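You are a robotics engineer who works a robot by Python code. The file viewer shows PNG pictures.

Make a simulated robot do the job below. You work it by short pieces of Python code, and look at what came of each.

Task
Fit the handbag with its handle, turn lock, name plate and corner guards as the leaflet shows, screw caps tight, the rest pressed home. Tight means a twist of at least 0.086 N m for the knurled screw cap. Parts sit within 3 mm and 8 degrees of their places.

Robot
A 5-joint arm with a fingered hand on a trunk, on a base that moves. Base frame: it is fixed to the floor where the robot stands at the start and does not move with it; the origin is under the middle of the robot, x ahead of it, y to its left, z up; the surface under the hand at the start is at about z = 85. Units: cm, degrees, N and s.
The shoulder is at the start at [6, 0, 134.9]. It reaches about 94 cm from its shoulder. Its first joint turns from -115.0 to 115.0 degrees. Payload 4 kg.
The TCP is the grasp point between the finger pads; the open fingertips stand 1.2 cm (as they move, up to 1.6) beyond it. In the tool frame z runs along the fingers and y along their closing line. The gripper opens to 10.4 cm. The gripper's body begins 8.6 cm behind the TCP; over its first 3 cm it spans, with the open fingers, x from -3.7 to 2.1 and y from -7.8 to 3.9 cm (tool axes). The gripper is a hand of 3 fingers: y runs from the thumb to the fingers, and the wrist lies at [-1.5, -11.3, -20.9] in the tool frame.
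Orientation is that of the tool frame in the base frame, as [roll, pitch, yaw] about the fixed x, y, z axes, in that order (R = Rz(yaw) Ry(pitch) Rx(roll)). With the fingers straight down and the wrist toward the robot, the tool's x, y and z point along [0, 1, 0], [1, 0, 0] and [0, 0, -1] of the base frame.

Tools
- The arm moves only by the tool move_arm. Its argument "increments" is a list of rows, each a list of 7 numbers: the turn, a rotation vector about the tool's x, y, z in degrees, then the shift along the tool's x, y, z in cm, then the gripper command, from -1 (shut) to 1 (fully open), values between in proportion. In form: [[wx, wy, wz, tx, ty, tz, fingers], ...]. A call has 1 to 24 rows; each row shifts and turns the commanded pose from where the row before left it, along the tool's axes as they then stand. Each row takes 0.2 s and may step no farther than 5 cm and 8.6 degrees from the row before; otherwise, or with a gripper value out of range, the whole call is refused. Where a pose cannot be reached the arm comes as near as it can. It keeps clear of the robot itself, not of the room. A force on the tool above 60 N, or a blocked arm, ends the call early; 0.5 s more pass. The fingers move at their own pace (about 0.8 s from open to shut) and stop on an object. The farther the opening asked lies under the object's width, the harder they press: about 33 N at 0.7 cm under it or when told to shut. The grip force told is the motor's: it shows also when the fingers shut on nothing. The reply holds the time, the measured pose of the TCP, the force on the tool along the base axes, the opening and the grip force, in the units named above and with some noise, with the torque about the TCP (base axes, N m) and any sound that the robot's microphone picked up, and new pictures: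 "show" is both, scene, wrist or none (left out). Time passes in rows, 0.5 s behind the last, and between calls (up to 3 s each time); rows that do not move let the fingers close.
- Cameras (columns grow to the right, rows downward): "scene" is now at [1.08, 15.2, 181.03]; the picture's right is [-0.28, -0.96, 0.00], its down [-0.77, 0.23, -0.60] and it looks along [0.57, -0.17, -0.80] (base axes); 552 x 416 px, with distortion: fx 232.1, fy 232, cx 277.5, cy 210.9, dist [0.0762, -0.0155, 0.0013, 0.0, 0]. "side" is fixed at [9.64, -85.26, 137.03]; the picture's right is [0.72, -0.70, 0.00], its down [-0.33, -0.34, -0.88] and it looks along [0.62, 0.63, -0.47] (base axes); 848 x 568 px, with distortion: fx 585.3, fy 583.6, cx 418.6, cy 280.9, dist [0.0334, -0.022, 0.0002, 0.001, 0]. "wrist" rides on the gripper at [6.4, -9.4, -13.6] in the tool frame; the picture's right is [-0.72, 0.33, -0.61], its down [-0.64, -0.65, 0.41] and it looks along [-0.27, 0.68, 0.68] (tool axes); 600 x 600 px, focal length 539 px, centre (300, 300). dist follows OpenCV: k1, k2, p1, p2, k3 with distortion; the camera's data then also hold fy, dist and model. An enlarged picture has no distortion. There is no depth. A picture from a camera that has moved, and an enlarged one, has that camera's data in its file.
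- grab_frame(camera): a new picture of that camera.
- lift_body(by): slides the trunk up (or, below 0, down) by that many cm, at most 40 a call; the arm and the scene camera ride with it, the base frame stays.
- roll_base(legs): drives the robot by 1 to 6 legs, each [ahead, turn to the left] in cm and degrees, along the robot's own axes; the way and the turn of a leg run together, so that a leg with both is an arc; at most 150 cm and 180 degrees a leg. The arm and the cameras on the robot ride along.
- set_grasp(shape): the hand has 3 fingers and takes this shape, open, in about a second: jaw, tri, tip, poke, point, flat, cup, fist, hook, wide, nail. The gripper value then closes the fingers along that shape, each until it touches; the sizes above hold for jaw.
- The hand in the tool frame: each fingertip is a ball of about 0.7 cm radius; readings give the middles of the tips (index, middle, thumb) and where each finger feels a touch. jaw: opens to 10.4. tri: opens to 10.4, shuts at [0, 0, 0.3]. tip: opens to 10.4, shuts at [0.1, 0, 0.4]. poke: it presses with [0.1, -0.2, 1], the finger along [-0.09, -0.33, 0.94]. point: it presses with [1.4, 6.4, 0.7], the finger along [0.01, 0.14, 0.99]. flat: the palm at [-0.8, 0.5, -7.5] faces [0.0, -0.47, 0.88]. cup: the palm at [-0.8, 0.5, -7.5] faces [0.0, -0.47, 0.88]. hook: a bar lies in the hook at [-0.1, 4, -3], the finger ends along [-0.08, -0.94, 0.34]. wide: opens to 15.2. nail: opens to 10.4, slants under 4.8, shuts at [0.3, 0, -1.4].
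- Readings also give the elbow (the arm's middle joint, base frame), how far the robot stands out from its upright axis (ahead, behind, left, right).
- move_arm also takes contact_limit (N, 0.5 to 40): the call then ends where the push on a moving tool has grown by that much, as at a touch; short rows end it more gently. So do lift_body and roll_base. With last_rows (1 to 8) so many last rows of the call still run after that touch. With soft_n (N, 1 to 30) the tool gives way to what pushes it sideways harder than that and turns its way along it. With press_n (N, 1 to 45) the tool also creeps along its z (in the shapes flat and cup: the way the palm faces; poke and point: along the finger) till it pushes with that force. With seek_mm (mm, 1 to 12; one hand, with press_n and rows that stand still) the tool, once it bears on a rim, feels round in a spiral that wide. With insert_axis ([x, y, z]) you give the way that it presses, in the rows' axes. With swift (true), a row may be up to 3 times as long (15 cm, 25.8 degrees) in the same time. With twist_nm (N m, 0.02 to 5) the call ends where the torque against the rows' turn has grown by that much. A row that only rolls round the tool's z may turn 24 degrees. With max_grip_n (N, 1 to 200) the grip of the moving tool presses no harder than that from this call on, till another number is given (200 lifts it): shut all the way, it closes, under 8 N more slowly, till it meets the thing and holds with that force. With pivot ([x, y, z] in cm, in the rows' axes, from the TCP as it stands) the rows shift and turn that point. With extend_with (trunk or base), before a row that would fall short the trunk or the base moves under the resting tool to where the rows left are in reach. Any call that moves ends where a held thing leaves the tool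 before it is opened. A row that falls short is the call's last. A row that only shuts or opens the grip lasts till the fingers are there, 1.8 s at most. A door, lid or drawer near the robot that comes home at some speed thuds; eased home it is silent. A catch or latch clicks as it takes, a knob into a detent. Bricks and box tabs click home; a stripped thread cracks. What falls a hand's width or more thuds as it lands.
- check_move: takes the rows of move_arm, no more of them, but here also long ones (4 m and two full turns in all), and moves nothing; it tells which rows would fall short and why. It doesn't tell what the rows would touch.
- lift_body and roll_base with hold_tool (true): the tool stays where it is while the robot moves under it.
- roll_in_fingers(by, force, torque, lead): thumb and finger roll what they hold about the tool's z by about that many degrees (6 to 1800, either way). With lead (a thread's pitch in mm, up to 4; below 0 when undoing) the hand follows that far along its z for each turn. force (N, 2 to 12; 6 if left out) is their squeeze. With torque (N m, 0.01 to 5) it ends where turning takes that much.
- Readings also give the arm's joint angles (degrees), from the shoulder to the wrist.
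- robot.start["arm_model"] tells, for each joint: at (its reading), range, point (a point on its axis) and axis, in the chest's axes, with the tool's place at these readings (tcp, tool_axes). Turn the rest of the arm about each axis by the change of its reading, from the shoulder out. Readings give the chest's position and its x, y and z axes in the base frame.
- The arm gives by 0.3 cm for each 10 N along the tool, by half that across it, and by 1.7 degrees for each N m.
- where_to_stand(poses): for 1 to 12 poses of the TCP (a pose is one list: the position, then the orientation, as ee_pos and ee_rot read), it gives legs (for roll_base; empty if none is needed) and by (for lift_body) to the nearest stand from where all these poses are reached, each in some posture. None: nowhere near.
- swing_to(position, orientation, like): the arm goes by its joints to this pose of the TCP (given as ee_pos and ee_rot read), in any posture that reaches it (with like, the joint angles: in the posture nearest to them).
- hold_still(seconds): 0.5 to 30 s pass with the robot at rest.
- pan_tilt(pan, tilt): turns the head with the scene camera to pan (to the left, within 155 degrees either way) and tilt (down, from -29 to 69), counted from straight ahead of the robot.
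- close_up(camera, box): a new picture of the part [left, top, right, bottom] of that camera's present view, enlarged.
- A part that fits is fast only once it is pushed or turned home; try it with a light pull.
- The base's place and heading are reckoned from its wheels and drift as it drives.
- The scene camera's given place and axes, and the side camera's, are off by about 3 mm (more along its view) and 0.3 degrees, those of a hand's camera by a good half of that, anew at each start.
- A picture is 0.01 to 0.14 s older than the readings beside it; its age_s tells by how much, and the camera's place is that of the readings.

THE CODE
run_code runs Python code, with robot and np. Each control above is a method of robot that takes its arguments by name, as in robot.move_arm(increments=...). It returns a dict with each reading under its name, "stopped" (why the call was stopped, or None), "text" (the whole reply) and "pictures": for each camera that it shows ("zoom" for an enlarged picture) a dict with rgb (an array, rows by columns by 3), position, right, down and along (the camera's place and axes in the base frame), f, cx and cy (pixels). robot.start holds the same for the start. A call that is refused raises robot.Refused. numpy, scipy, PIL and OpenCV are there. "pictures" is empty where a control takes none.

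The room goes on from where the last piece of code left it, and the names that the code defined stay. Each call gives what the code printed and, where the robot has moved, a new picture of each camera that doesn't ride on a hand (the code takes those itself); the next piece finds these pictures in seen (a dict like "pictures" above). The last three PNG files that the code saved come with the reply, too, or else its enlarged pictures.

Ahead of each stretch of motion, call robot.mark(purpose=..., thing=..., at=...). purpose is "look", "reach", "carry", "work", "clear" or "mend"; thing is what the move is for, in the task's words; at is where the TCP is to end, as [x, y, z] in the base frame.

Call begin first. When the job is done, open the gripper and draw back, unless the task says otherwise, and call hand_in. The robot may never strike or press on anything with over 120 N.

Request:
begin()

```text
The code runs in /workdir/runs/start0.
time_s: 0.0
ee_pos: [40.15, -19.73, 102.14]
ee_rot: [151.4, -2.2, 56.4]
force: [-0.7, 0.0, 0.3]
moment: [0.0, 0.01, -0.04]
gripper_width: 10.36
grasp_force: 0.1
shape: jaw
fingertips: [[0.59, 5.82, 0.31], [-1.16, 5.91, 0.38], [-0.02, -5.89, 0.2]]
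joint angles: [32.5, 59.9, 0.0, 145.5, 0.0, -91.0, 2.5]
elbow: [32.44, -16.63, 148.62]
trunk travel left (down, up): [-86.2, 12.8]
robot x, y, heading: [0.16, 0.53, -0.2]
stands out: [46.0, 28.6, 32.6, 32.6]
chest position: [0.11, -0.07, 134.95]
chest axes: [[1.0, 0.0, 0.0], [0.0, 1.0, 0.0], [0.0, 0.0, 1.0]]
head pan, tilt: [-16.5, 53.4]
at 0 s; pictures: scene, side
```

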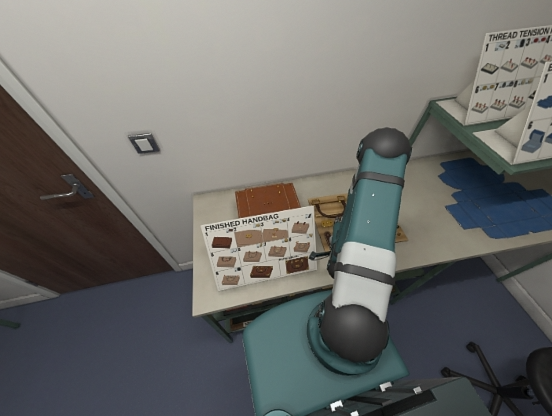

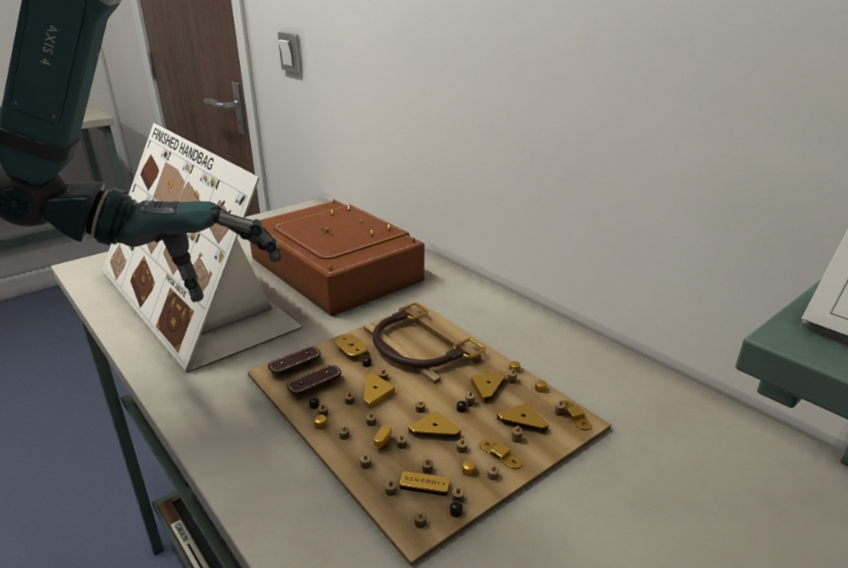

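```python
print(robot.start.keys())
for k,v in robot.start.items():
    if k not in('pictures','text'): print(k,v)
for k,p in robot.start['pictures'].items():
    print(k,{a:b for a,b in p.items() if a!='rgb'})
from PIL import Image
def save(p,name):
    Image.fromarray(p['rgb'] if isinstance(p,dict) else p).save(name)
r=robot.close_up(camera='scene',box=[195,200,325,295])
print(r['text'])
p=r['pictures']['zoom']; print(p['rgb'].shape); save(p,'leaf.png')
r=robot.close_up(camera='side',box=[240,290,620,568]);save(r['pictures']['zoom'],'board.png')
r=robot.close_up(camera='side',box=[240,180,440,320]);save(r['pictures']['zoom'],'bag.png')
```

```text
dict_keys(['stopped', 'text', 'time_s', 'ee_pos', 'ee_rot', 'force', 'moment', 'gripper_width', 'grasp_force', 'shape', 'fingertips', 'joint angles', 'elbow', 'trunk travel left (down, up)', 'robot x, y, heading', 'stands out', 'chest position', 'chest axes', 'head pan, tilt', 'pictures', 'arm_model'])
stopped None
time_s 0.0
ee_pos [40.15, -19.73, 102.14]
ee_rot [151.4, -2.2, 56.4]
force [-0.7, 0.0, 0.3]
moment [0.0, 0.01, -0.04]
gripper_width 10.36
grasp_force 0.1
shape jaw
fingertips [[0.59, 5.82, 0.31], [-1.16, 5.91, 0.38], [-0.02, -5.89, 0.2]]
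joint angles [32.5, 59.9, 0.0, 145.5, 0.0, -91.0, 2.5]
elbow [32.44, -16.63, 148.62]
trunk travel left (down, up) [-86.2, 12.8]
robot x, y, heading [0.16, 0.53, -0.2]
stands out [46.0, 28.6, 32.6, 32.6]
chest position [0.11, -0.07, 134.95]
chest axes [[1.0, 0.0, 0.0], [0.0, 1.0, 0.0], [0.0, 0.0, 1.0]]
head pan, tilt [-16.5, 53.4]
arm_model {'at': [32.48, 59.95, 0.0, 145.51, 0.0, -91.04, 2.54], 'range': [[-112.0, 112.0], [-18.0, 155.0], [0.0, 0.0], [2.0, 147.0], [0.0, 0.0], [-115.0, 115.0], [-172.0, 172.0]], 'point': [[6.0, 0.0, -9.99], [6.0, 0.0, 0.01], [13.43, -4.73, 5.11], [32.36, -16.78, 13.77], [31.09, -15.97, 1.92], [22.35, -10.41, -19.86], [27.72, -13.83, -22.75]], 'axis': [[0.0, 0.0, -1.0], [0.537, 0.8436, 0.0], [0.0, 0.0, 0.0], [0.537, 0.8436, 0.0], [0.0, 0.0, 0.0], [0.537, 0.8436, 0.0], [0.7682, -0.489, -0.4133]], 'slides': [False, False, False, False, False, False, False], 'tcp': [40.11, -19.75, -32.74], 'tool_axes': [[0.5519, 0.8329, 0.0403], [0.7215, -0.5012, 0.4778], [0.4182, -0.2346, -0.8775]]}
scene {'position': array([  1.08,  15.2 , 181.03]), 'right': array([-0.2836, -0.9589,  0.    ]), 'down': array([-0.7699,  0.2277, -0.5962]), 'along': array([ 0.5717, -0.1691, -0.8028]), 'f': 232.1, 'cx': 277.5, 'cy': 210.9, 'fy': 232.0, 'dist': array([ 0.0762, -0.0155,  0.0013,  0.    ,  0.    ]), 'model': 'radial', 'age_s': 0.12}
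wrist {'position': array([ 31.09,  -6.59, 109.84]), 'right': array([-0.4179, -0.6191,  0.6649]), 'down': array([-0.6555, -0.3012, -0.6925]), 'along': array([ 0.629 , -0.7253, -0.2799]), 'f': 539.3, 'cx': 300.0, 'cy': 300.0, 'age_s': 0.108}
side {'position': array([  9.64, -85.26, 137.03]), 'right': array([ 0.7178, -0.6962,  0.    ]), 'down': array([-0.3256, -0.3356, -0.8839]), 'along': array([ 0.6154,  0.6345, -0.4676]), 'f': 585.3, 'cx': 418.6, 'cy': 280.9, 'fy': 583.6, 'dist': array([ 0.0334, -0.022 ,  0.0002,  0.001 ,  0.    ]), 'model': 'radial', 'age_s': 0.109}
4.28 times; it has an f, cx and cy of its own
(417, 552, 3)
at 0 s; pictures: leaf.png, board.png, bag.png
```

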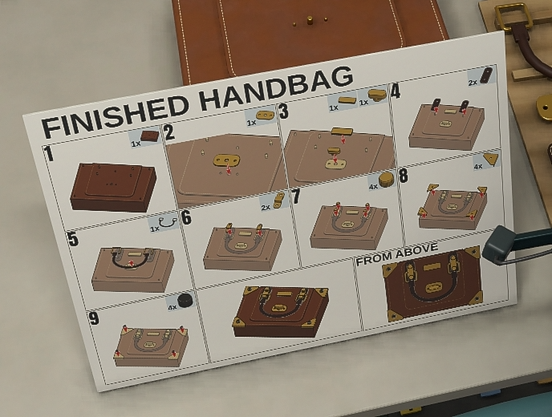

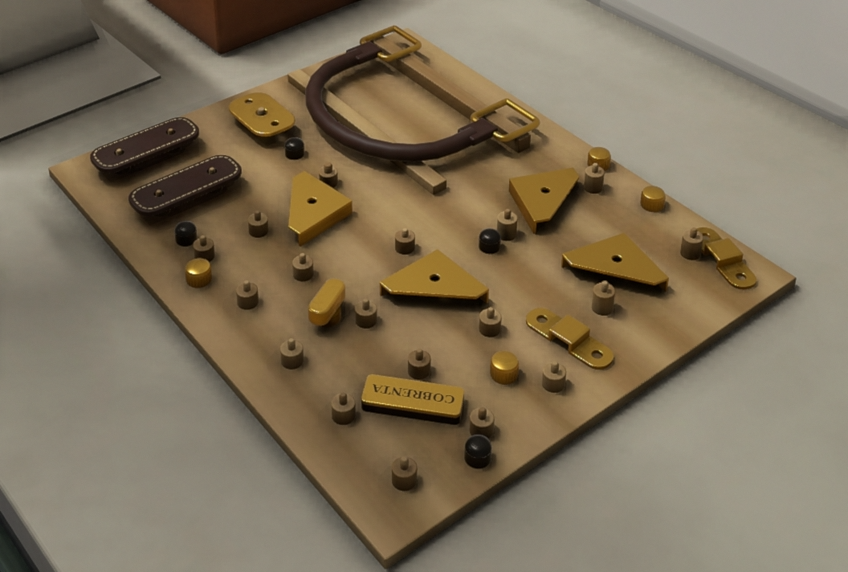

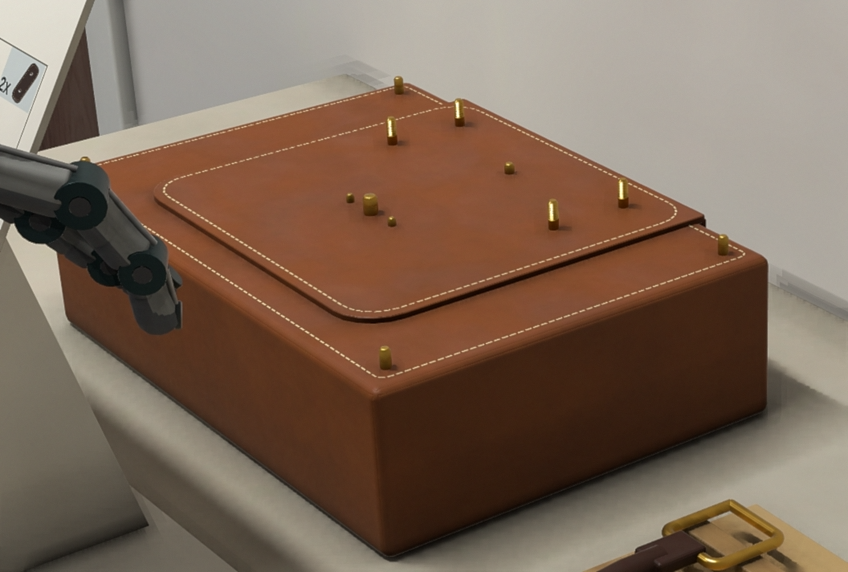

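```python
def zoom(cam,box,name=None):
    r=robot.close_up(camera=cam,box=box)
    p=r['pictures']['zoom']
    if name: save(p,name)
    return p
import cv2
def big(p,name,s=2):
    im=p['rgb'] if isinstance(p,dict) else p
    save(cv2.resize(im,None,fx=s,fy=s,interpolation=cv2.INTER_CUBIC),name)
big(zoom('scene',[200,215,268,266]),'a.png')
big(zoom('scene',[252,205,320,256]),'b.png')
big(zoom('scene',[240,240,320,300]),'c.png')
```

```text
at 0 s; pictures: a.png, b.png, c.png
```

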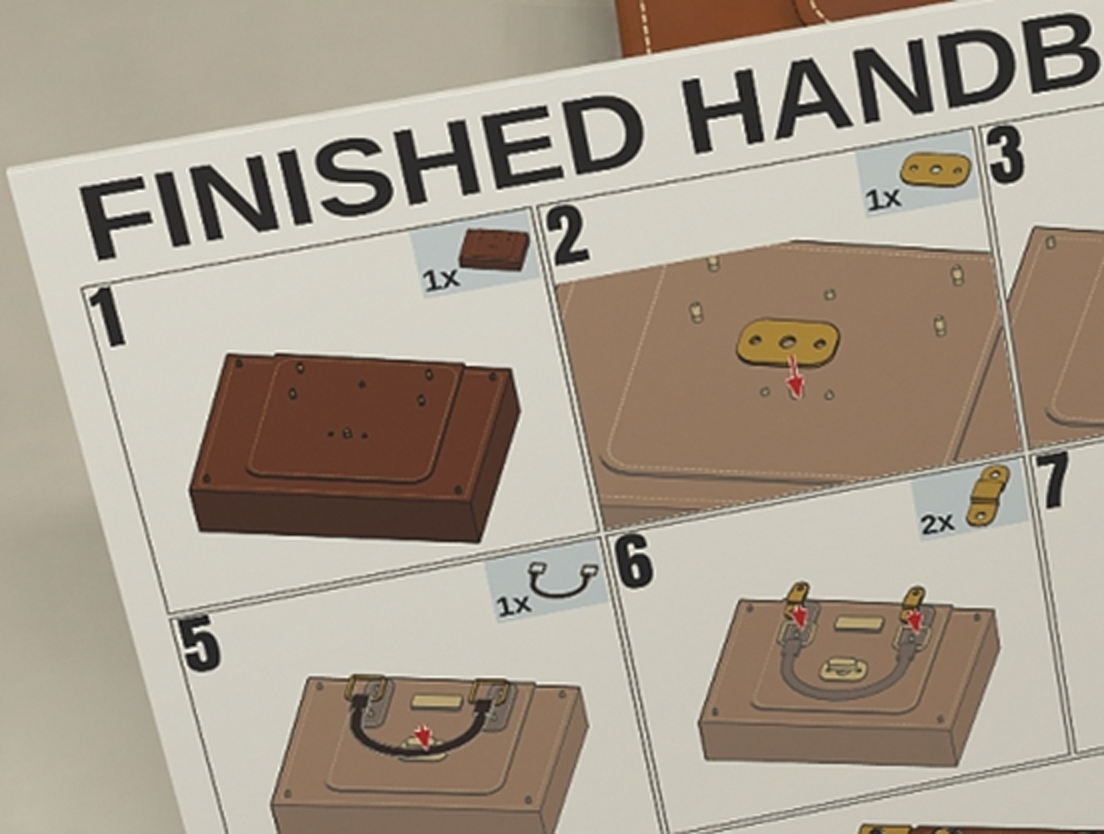

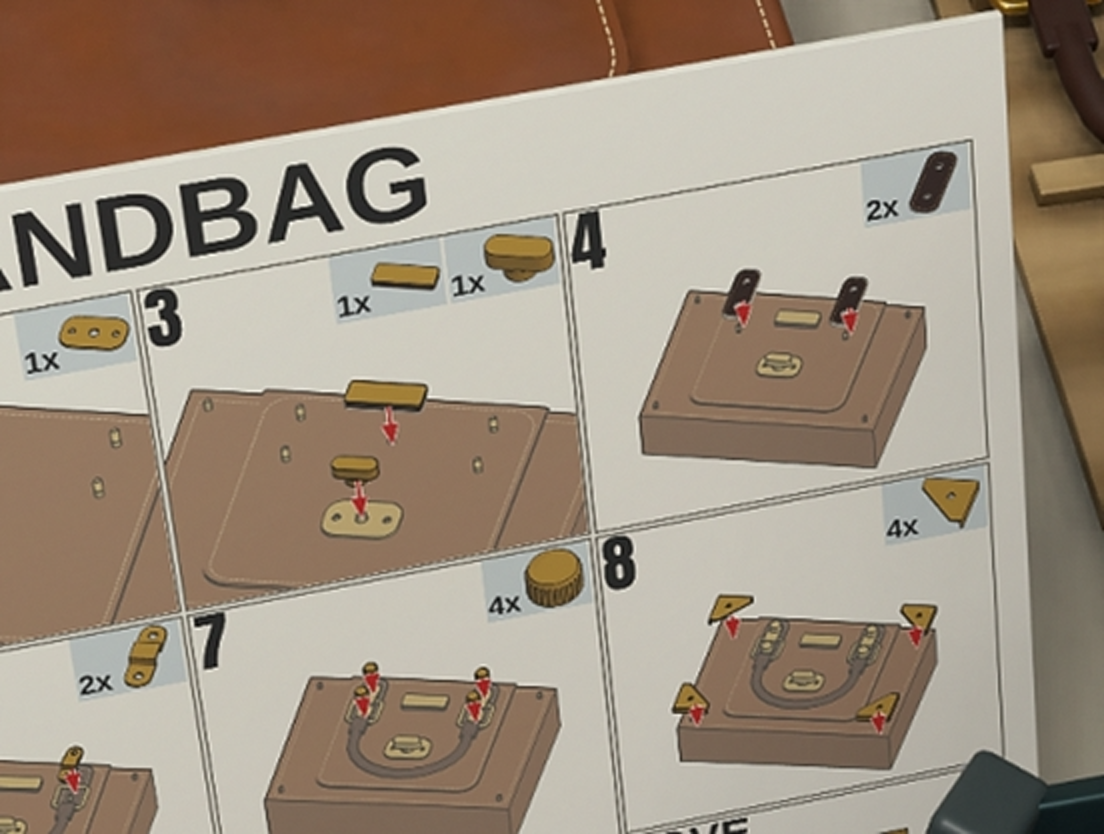

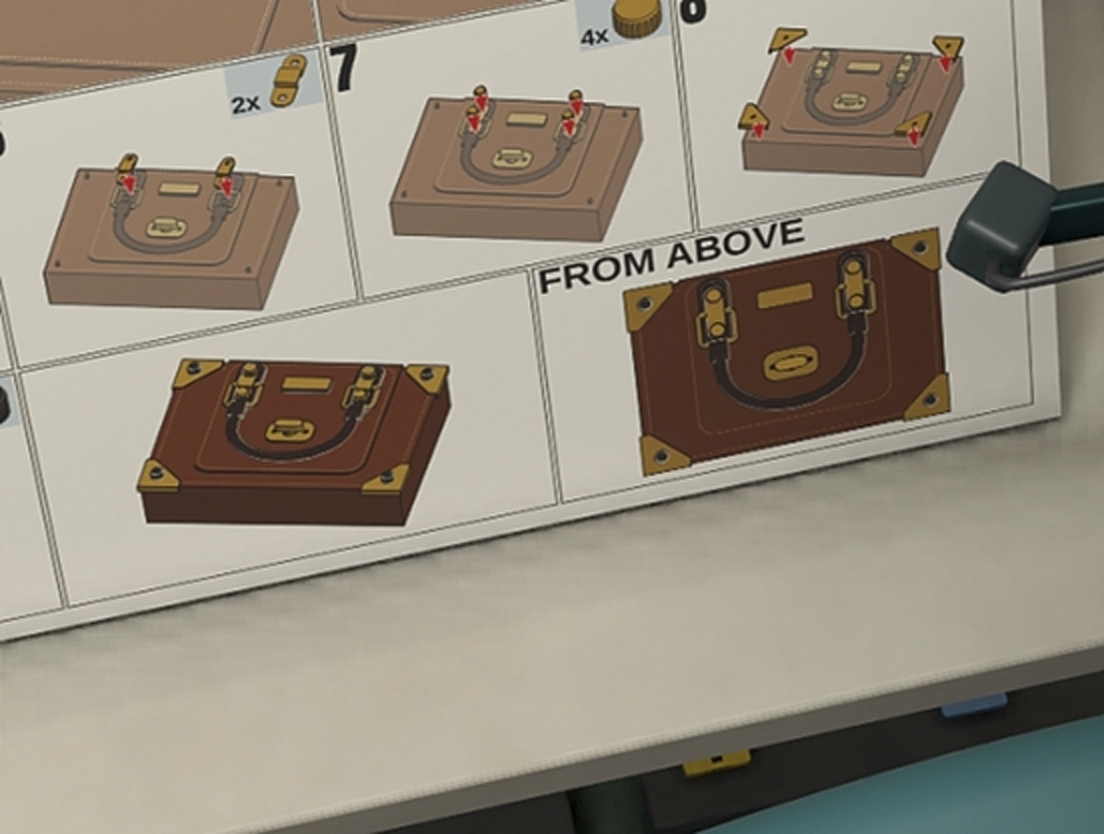

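```python
big(zoom('scene',[208,250,262,292]),'a.png')
big(zoom('scene',[280,252,314,278]),'b.png')
big(zoom('scene',[245,258,279,284]),'c.png')
```

```text
at 0 s; pictures: a.png, b.png, c.png
```

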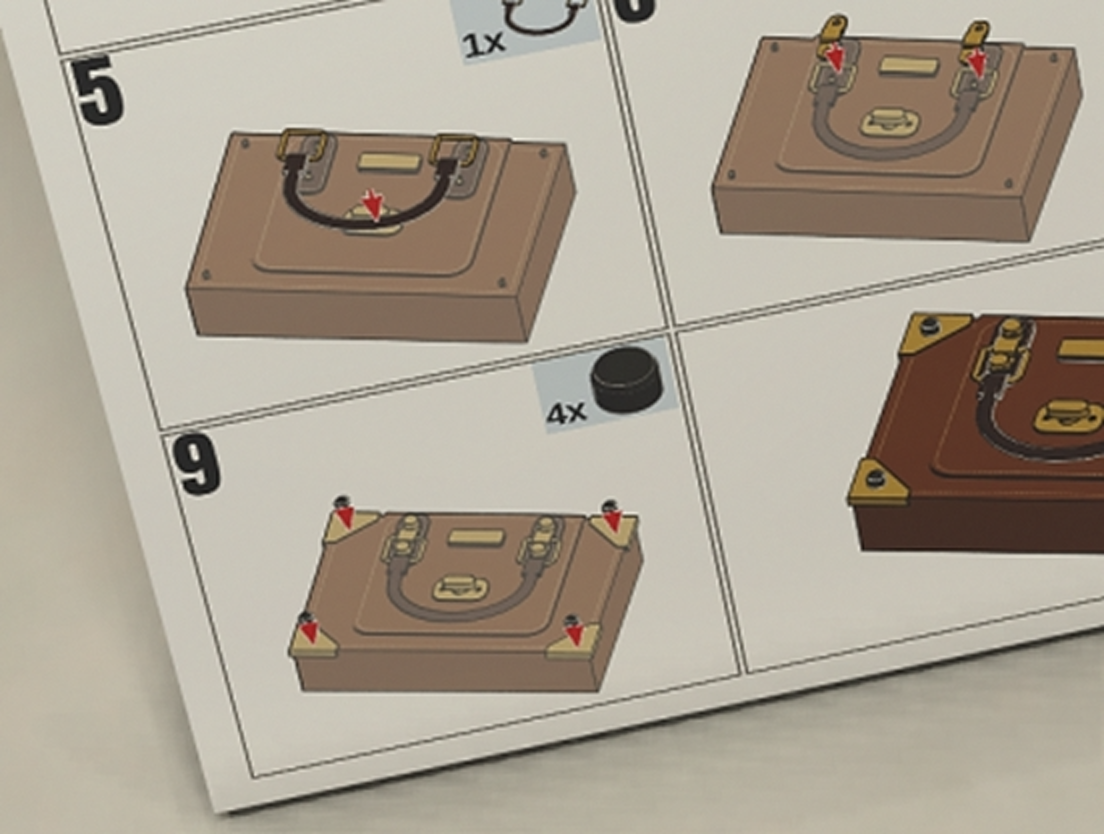

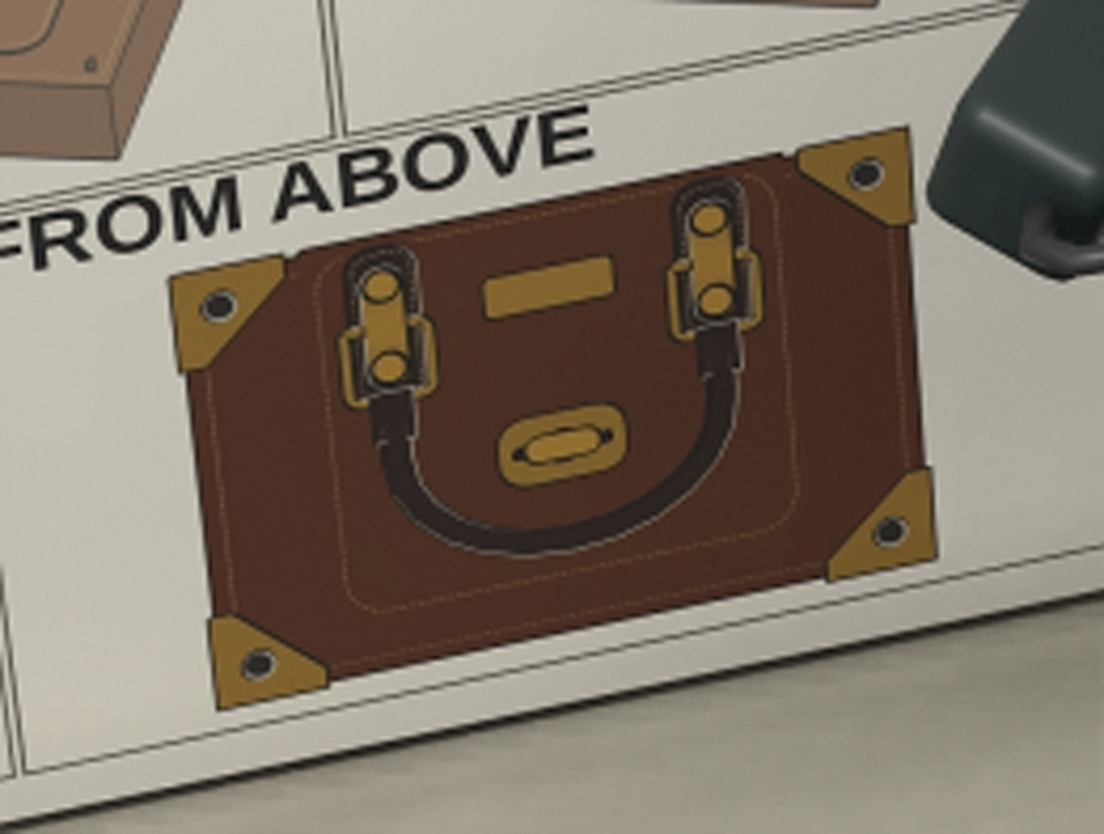

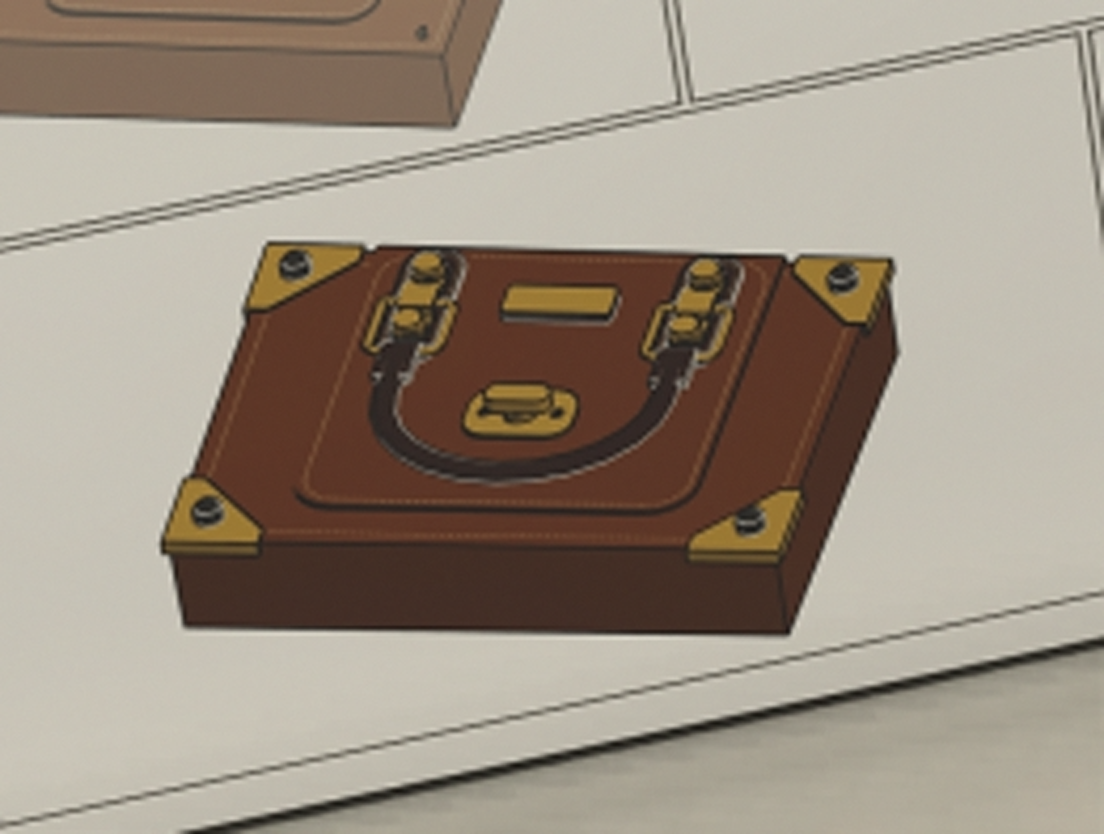

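```python
big(zoom('side',[255,325,397,420]),'a.png',1.5)
big(zoom('side',[360,295,502,390]),'b.png',1.5)
r=robot.grab_frame(camera='wrist');big(r['pictures']['wrist'],'c.png',1.5)
```

```text
at 0 s; pictures: a.png, b.png, c.png
```

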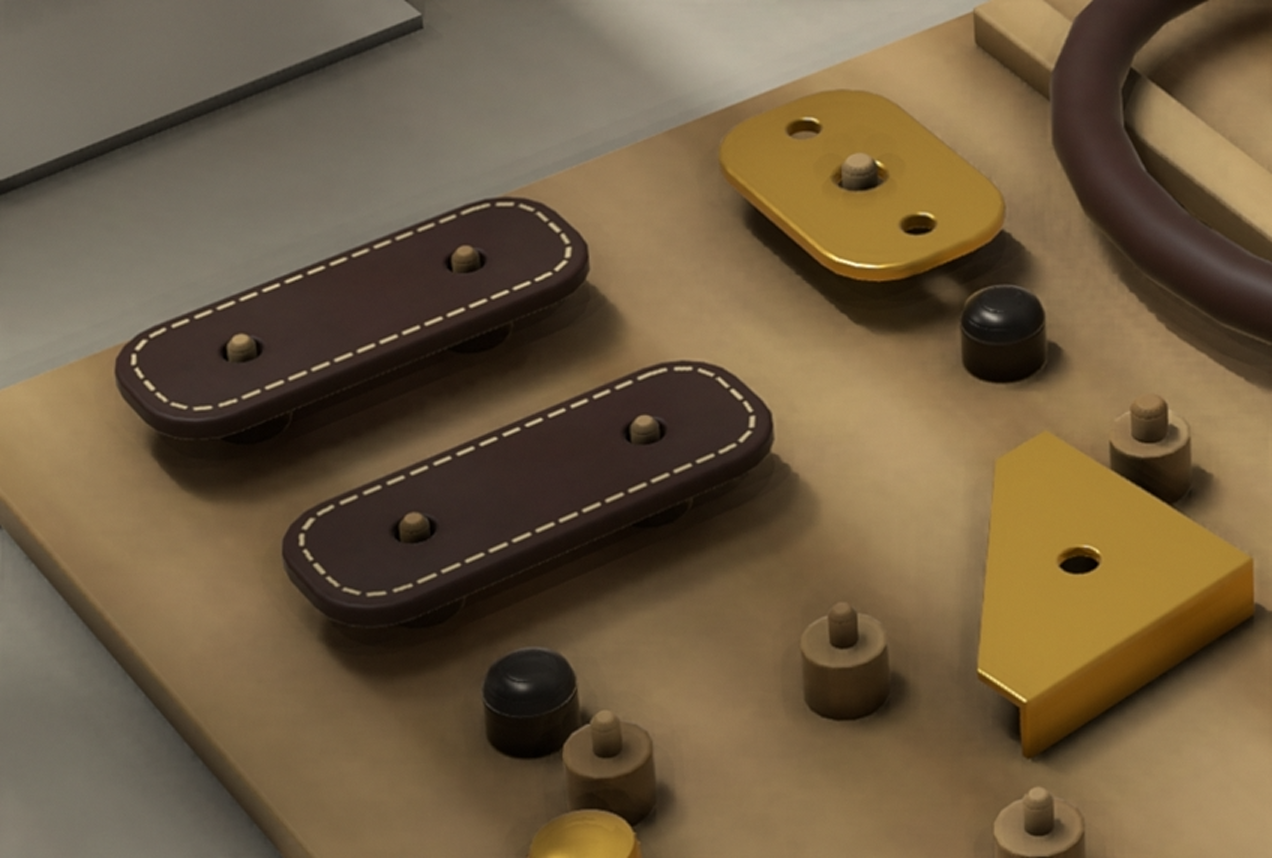

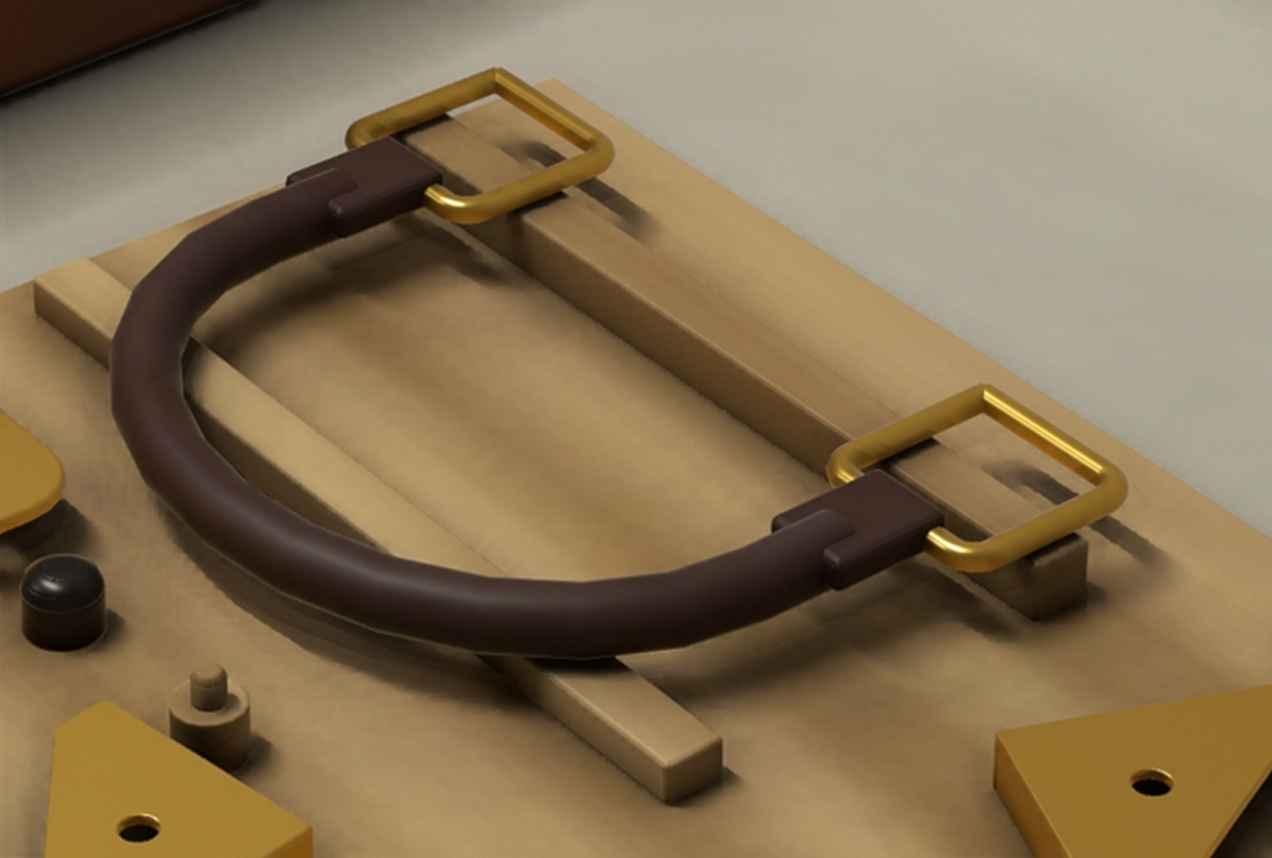

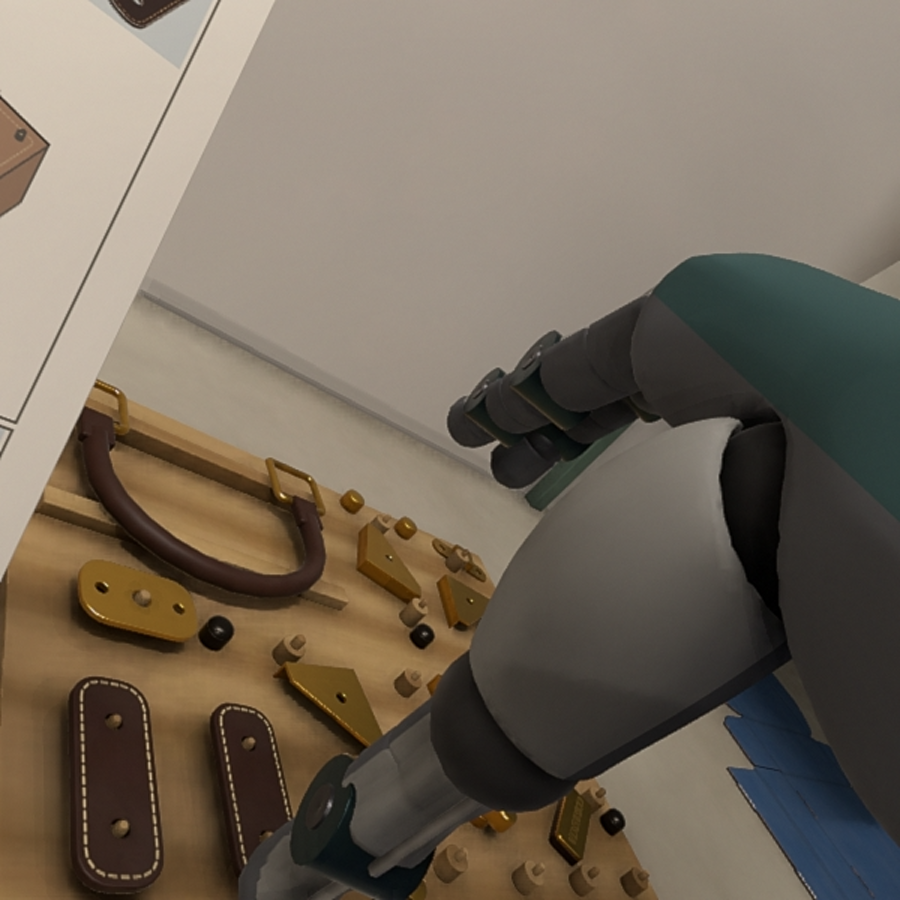

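```python
big(zoom('side',[300,385,442,480]),'a.png',1.5)
big(zoom('side',[385,435,527,530]),'b.png',1.5)
big(zoom('side',[460,350,602,445]),'c.png',1.5)
```

```text
at 0 s; pictures: a.png, b.png, c.png
```

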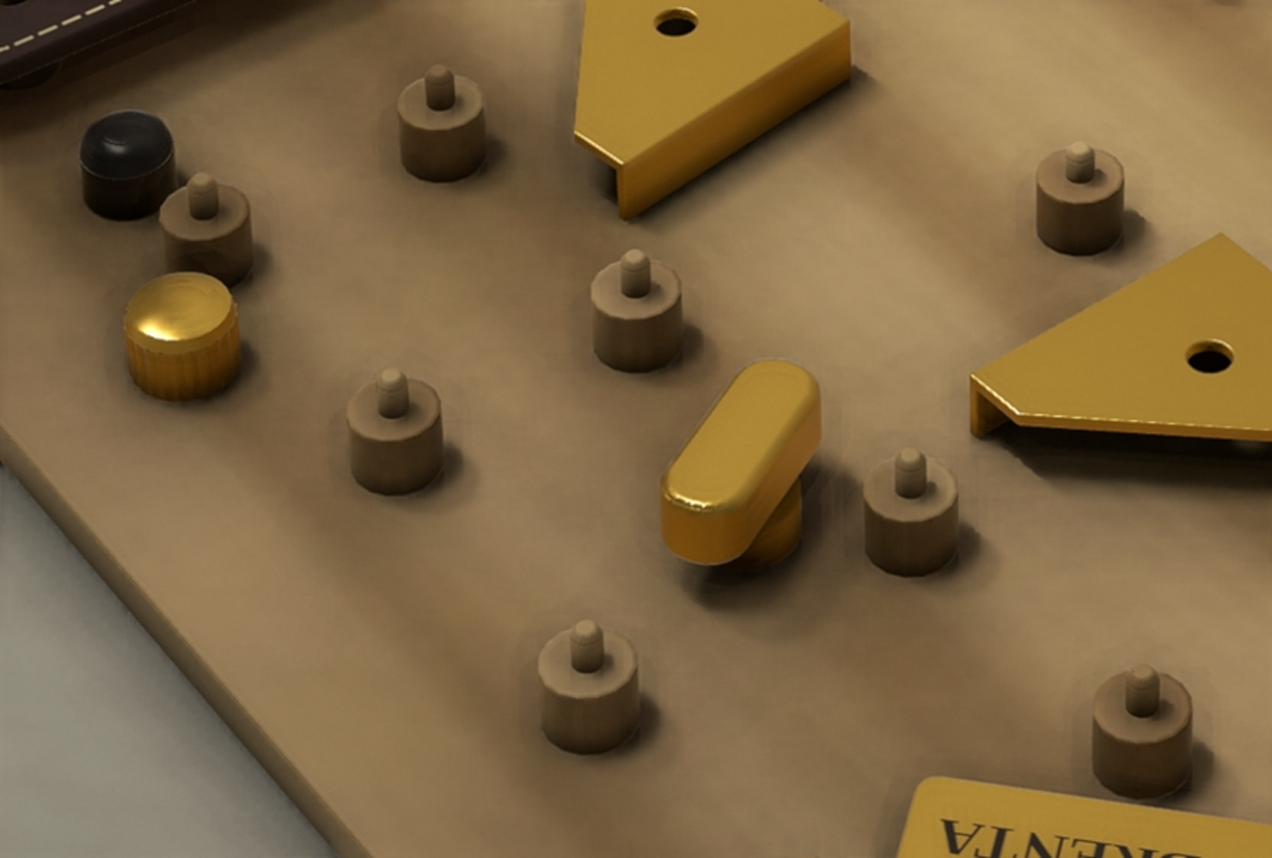

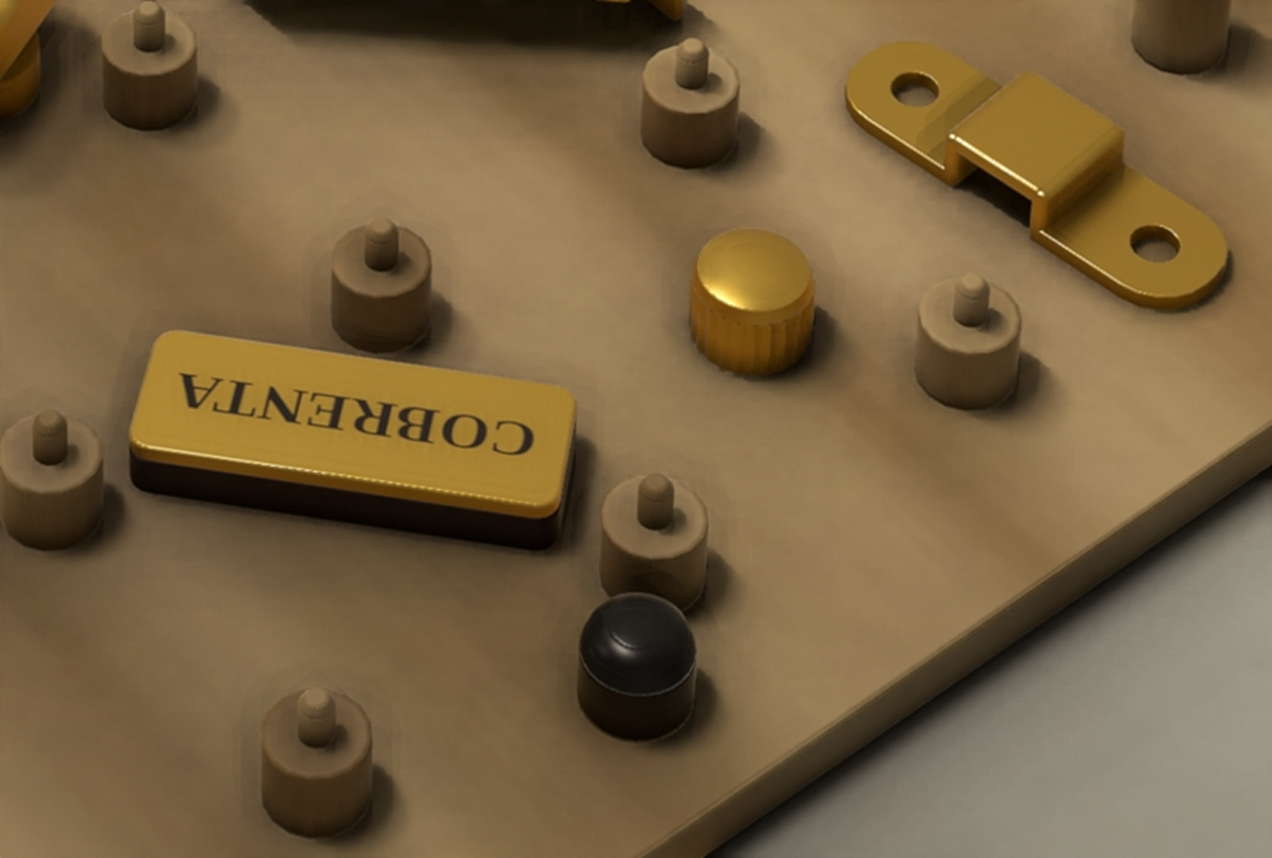

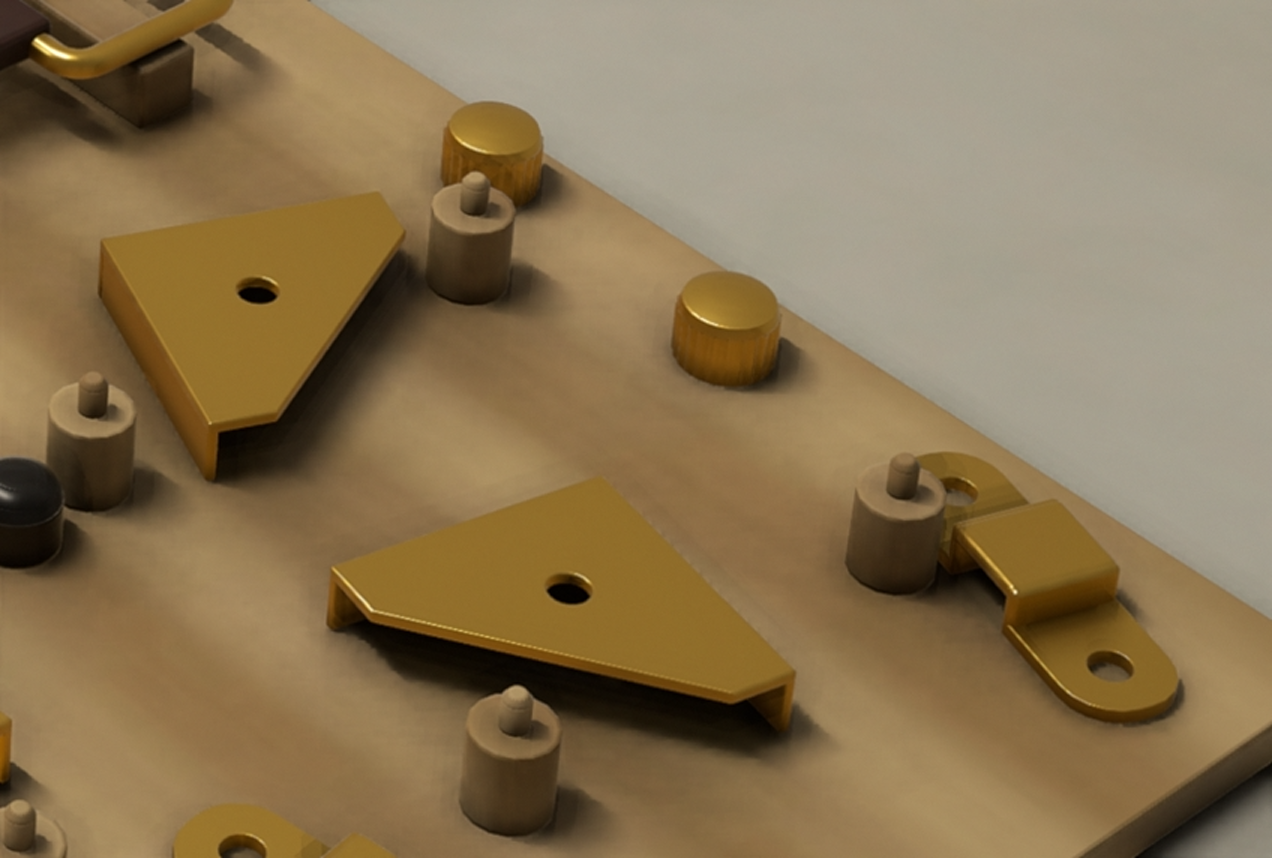

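```python
from scipy.spatial.transform import Rotation as Rot
from scipy.optimize import least_squares
np.set_printoptions(precision=2,suppress=True,linewidth=150)
def camR(p):
    M=np.array([p['right'],p['down'],p['along']],float)
    U,S,Vt=np.linalg.svd(M); return U@Vt
def ray(p,uv):
    uv=np.array(uv,float)
    fx=p['f'];fy=p.get('fy',fx)
    if p.get('dist') is not None:
        K=np.array([[fx,0,p['cx']],[0,fy,p['cy']],[0,0,1]])
        n=cv2.undistortPoints(uv.reshape(1,1,2),K,np.array(p['dist'],float)).ravel()
    else: n=np.array([(uv[0]-p['cx'])/fx,(uv[1]-p['cy'])/fy])
    d=camR(p).T@np.array([n[0],n[1],1]); return np.array(p['position'],float),d/np.linalg.norm(d)
def onz(p,uv,z):
    o,d=ray(p,uv); return o+d*(z-o[2])/d[2]
def proj(p,X):
    X=np.asarray(X,float); c=(X-np.array(p['position']))@camR(p).T
    x=c[...,0]/c[...,2];y=c[...,1]/c[...,2]
    if p.get('dist') is not None:
        k1,k2,p1,p2,k3=p['dist'];r2=x*x+y*y;g=1+k1*r2+k2*r2**2+k3*r2**3
        x,y=x*g+2*p1*x*y+p2*(r2+2*x*x),y*g+p1*(r2+2*y*y)+2*p2*x*y
    return np.stack([p['f']*x+p['cx'],p.get('fy',p['f'])*y+p['cy']],-1)
def tri(*obs):
    A=np.zeros((3,3));b=np.zeros(3);L=[]
    for p,uv in obs:
        o,d=ray(p,uv);M=np.eye(3)-np.outer(d,d);A+=M;b+=M@o;L.append((o,M))
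    X=np.linalg.solve(A,b); return X,[float(np.linalg.norm(M@(X-o))) for o,M in L]
S0=robot.start['pictures']['side'];C0=robot.start['pictures']['scene'];W0=robot.start['pictures']['wrist']
print('leaf top L',tri((S0,(153,124)),(C0,(200.3,226.5))))
print('leaf top R',tri((S0,(258,177)),(C0,(312.7,206))))
print('leaf bot L',tri((S0,(103,272)),(C0,(218.5,291))))
print('leaf bot R',tri((S0,(186,372)),(C0,(316.5,270.5))))
print('table FL',tri((S0,(52,266)),(C0,(192,316))))
print('table BL',tri((S0,(326,199)),(C0,(193,193))))
for n,uv in dict(b1=(249,373),b2=(413,565),b3=(611,427),b4=(420,304),leafback=(301,327),tf=(243,567),bagfr=(332,315),bagbr=(423,279)).items(): print(n,onz(S0,uv,85))
zs=zoom('scene',[230,175,310,235]);big(zs,'a.png')
zb=zoom('side',[290,190,432,285]);big(zb,'b.png',1.5)
print({k:v for k,v in zs.items() if k!='rgb'},zs['rgb'].shape)
print({k:v for k,v in zb.items() if k!='rgb'},zb['rgb'].shape)
```

```text
leaf top L (array([ 51.32,  28.56, 111.76]), [0.20176221334951785, 0.20176221334952618])
leaf top R (array([ 48.8 , -12.77, 111.64]), [0.11473673609113931, 0.11473673609113703])
leaf bot L (array([36.7 , 29.29, 85.79]), [0.4196037291682483, 0.41960372916823924])
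leaf bot R (array([ 33.79, -11.92,  85.37]), [0.16232429676916738, 0.16232429676915192])
table FL (array([30.65, 40.  , 85.29]), [0.35431574589547127, 0.3543157458954711])
table BL (array([93.53, 35.45, 84.88]), [0.4535426589295315, 0.4535426589295517])
b1 [ 40.23 -18.11  85.  ]
b2 [ 35.86 -57.41  85.  ]
b3 [ 67.82 -60.78  85.  ]
b4 [ 72.19 -21.12  85.  ]
leafback [ 52.79 -12.85  85.  ]
tf [ 23.74 -45.91  85.  ]
bagfr [ 58.77 -13.32  85.  ]
bagbr [ 79.26 -14.69  85.  ]
{'position': array([  1.08,  15.2 , 181.03]), 'right': array([-0.28, -0.96,  0.  ]), 'down': array([-0.77,  0.23, -0.6 ]), 'along': array([ 0.57, -0.17, -0.8 ]), 'f': 1606.1, 'cx': 327.4, 'cy': 249.3, 'age_s': 0.12} (417, 552, 3)
{'position': array([  9.64, -85.26, 137.03]), 'right': array([ 0.72, -0.7 ,  0.  ]), 'down': array([-0.33, -0.34, -0.88]), 'along': array([ 0.62,  0.63, -0.47]), 'f': 3497.7, 'cx': 767.8, 'cy': 545.7, 'age_s': 0.109} (572, 848, 3)
at 0 s; pictures: a.png, b.png
```

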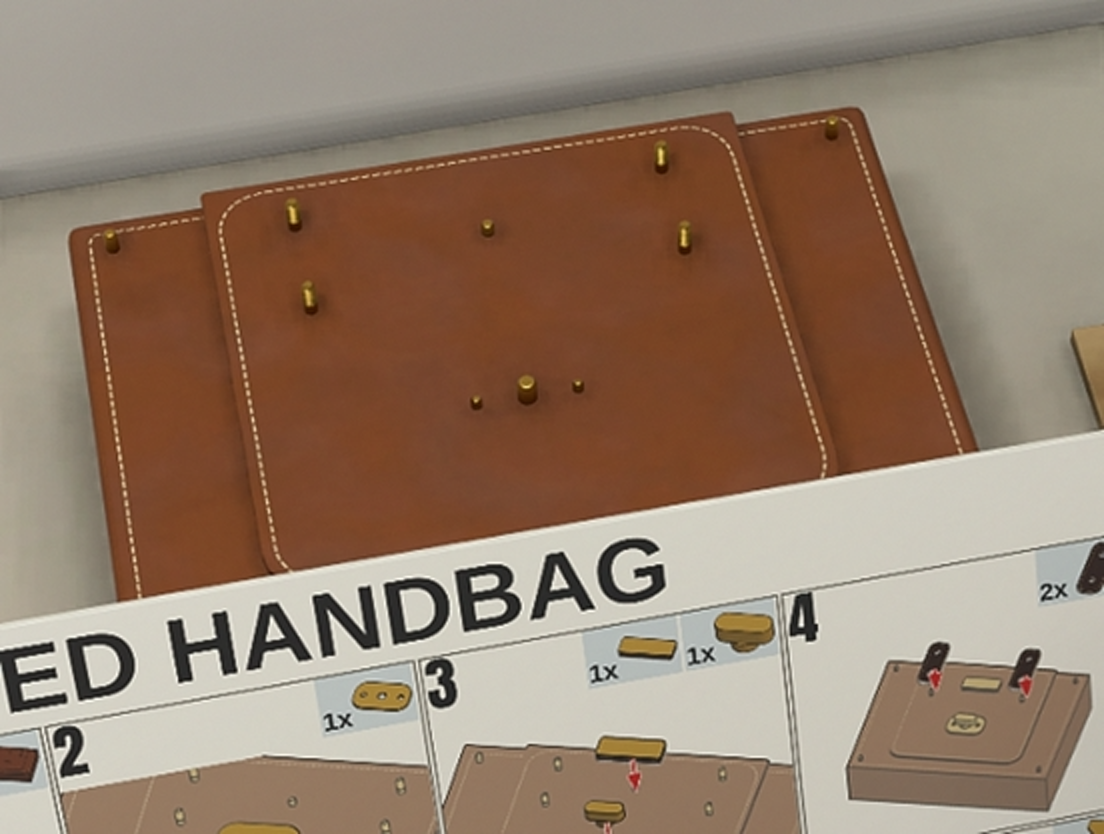

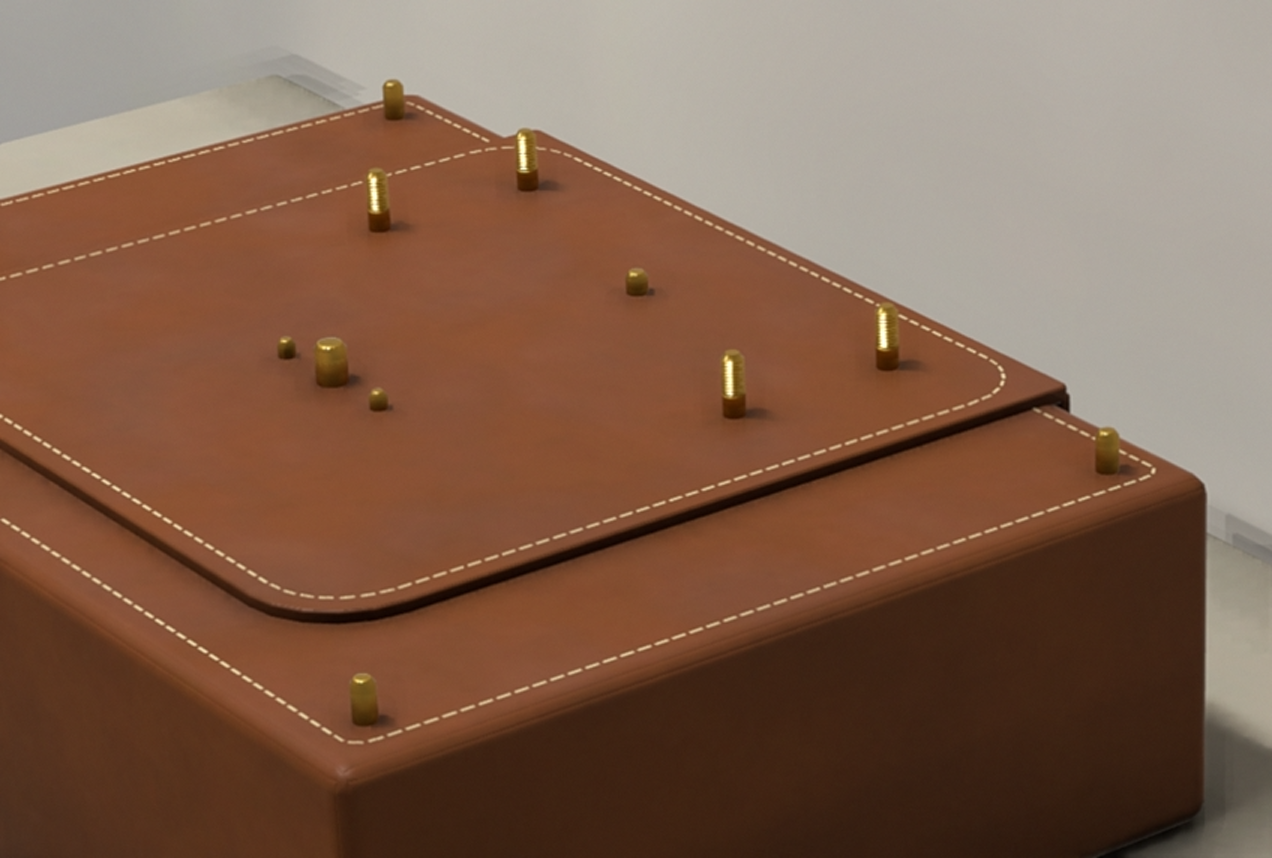

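```python
def U(uv,s): return ((uv[0]+0.5)/s-0.5,(uv[1]+0.5)/s-0.5)
st={'cBL':((112,235),(393,83),(394,116)),'cBR':((832,121),(1107,432),(1107,468)),
 'LB':((292,203),(527,132),(527,185)),'LF':((308,286),(377,172),(379,226)),
 'RB':((661,146),(887,308),(887,363)),'RF':((685,226),(733,354),(734,411)),
 'name':((487,224),(637,272),(637,289)),'post':((526,382),(331,344),(332,378)),
 'pL':((476,399),(286,340),(287,354)),'pR':((578,383),(378,392),(379,405))}
ST={}
for k,(a,b,c) in st.items():
    X,e=tri((zs,U(a,2)),(zb,U(b,1.5)))
    o,d=ray(zb,U(c,1.5)); t=((X-o)[:2]@d[:2])/(d[:2]@d[:2]); zb_=o[2]+t*d[2]
    ST[k]=X;print(k,X,np.round(e,2),'base z',round(zb_,2))
print('cFR',onz(zb,U((363,678),1.5),ST['cBR'][2]))
ZB=zoom('side',[240,290,620,568])
pts={'lock':((261,112),87.3),'lock_h1':((248,101),87.2),'lock_h2':((275,123),87.2),'t1a':((120,151),87.4),'t1b':((171,131),87.4),'t2a':((159,192),87.4),'t2b':((212,170),87.4),
'g1':((312,200),86.7),'g2':((434,277),86.7),'g3':((544,190),86.7),'g4':((617,258),86.7),'knob':((327,296),87.5),'name':((413,394),86.5),
'k1a':((543,319),86),'k1b':((596,353),86),'k2a':((707,236),86),'k2b':((741,276),86),
's1':((198,266),86.8),'s2':((504,360),86.8),'s3':((599,153),86.8),'s4':((653,192),86.8),'b1':((294,143),86.8),'b2':((186,228),86.8),'b3':((489,235),86.8),'b4':((478,444),86.8),
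'ringL':((391,42),87),'ringR':((505,118),87),'hmid':((345,135),87.2)}
for k,(uv,z) in pts.items(): print(k,onz(ZB,uv,z))
```

```text
cBL [79.35 12.31 94.3 ] [0.24 0.24] base z 93.3
cBR [ 77.5  -14.19  94.15] [0.21 0.21] base z 93.17
LB [78.37  5.88 95.03] [0.23 0.23] base z 93.58
LF [74.39  6.2  95.04] [0.24 0.24] base z 93.58
RB [77.39 -7.58 94.94] [0.21 0.21] base z 93.53
RF [73.41 -7.29 94.98] [0.21 0.21] base z 93.53
name [76.19 -0.71 94.13] [0.24 0.24] base z 93.55
post [68.47 -0.1  94.5 ] [0.25 0.25] base z 93.55
pL [68.57  1.68 94.05] [0.27 0.27] base z 93.53
pR [68.31 -1.9  94.01] [0.25 0.25] base z 93.54
cFR [ 59.51 -12.98  94.15]
lock [ 53.52 -25.34  87.3 ]
lock_h1 [ 53.82 -23.4   87.2 ]
lock_h2 [ 53.46 -27.03  87.2 ]
t1a [ 43.42 -22.44  87.4 ]
t1b [ 47.35 -22.9   87.4 ]
t2a [ 42.76 -28.17  87.4 ]
t2b [ 46.71 -28.65  87.4 ]
g1 [ 50.03 -35.15  86.7 ]
g2 [ 50.51 -46.02  86.7 ]
g3 [ 61.9  -45.17  86.7 ]
g4 [ 59.9  -52.72  86.7 ]
knob [ 44.18 -43.41  87.5 ]
name [ 43.22 -51.58  86.5 ]
k1a [ 53.11 -52.5   86.  ]
k1b [ 53.19 -56.36  86.  ]
k2a [ 66.48 -55.03  86.  ]
k2b [ 64.75 -58.61  86.  ]
s1 [ 40.72 -35.3   86.8 ]
s2 [ 48.4  -53.56  86.8 ]
s3 [ 67.78 -45.24  86.8 ]
s4 [ 66.86 -50.46  86.8 ]
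b1 [ 53.21 -29.45  86.8 ]
b2 [ 42.29 -31.81  86.8 ]
b3 [ 55.72 -45.79  86.8 ]
b4 [ 43.07 -56.5   86.8 ]
ringL [ 67.58 -24.37  87.  ]
ringR [ 66.07 -37.98  87.  ]
hmid [ 56.09 -31.66  87.2 ]
at 0 s; pictures: 019_zoom.png
```

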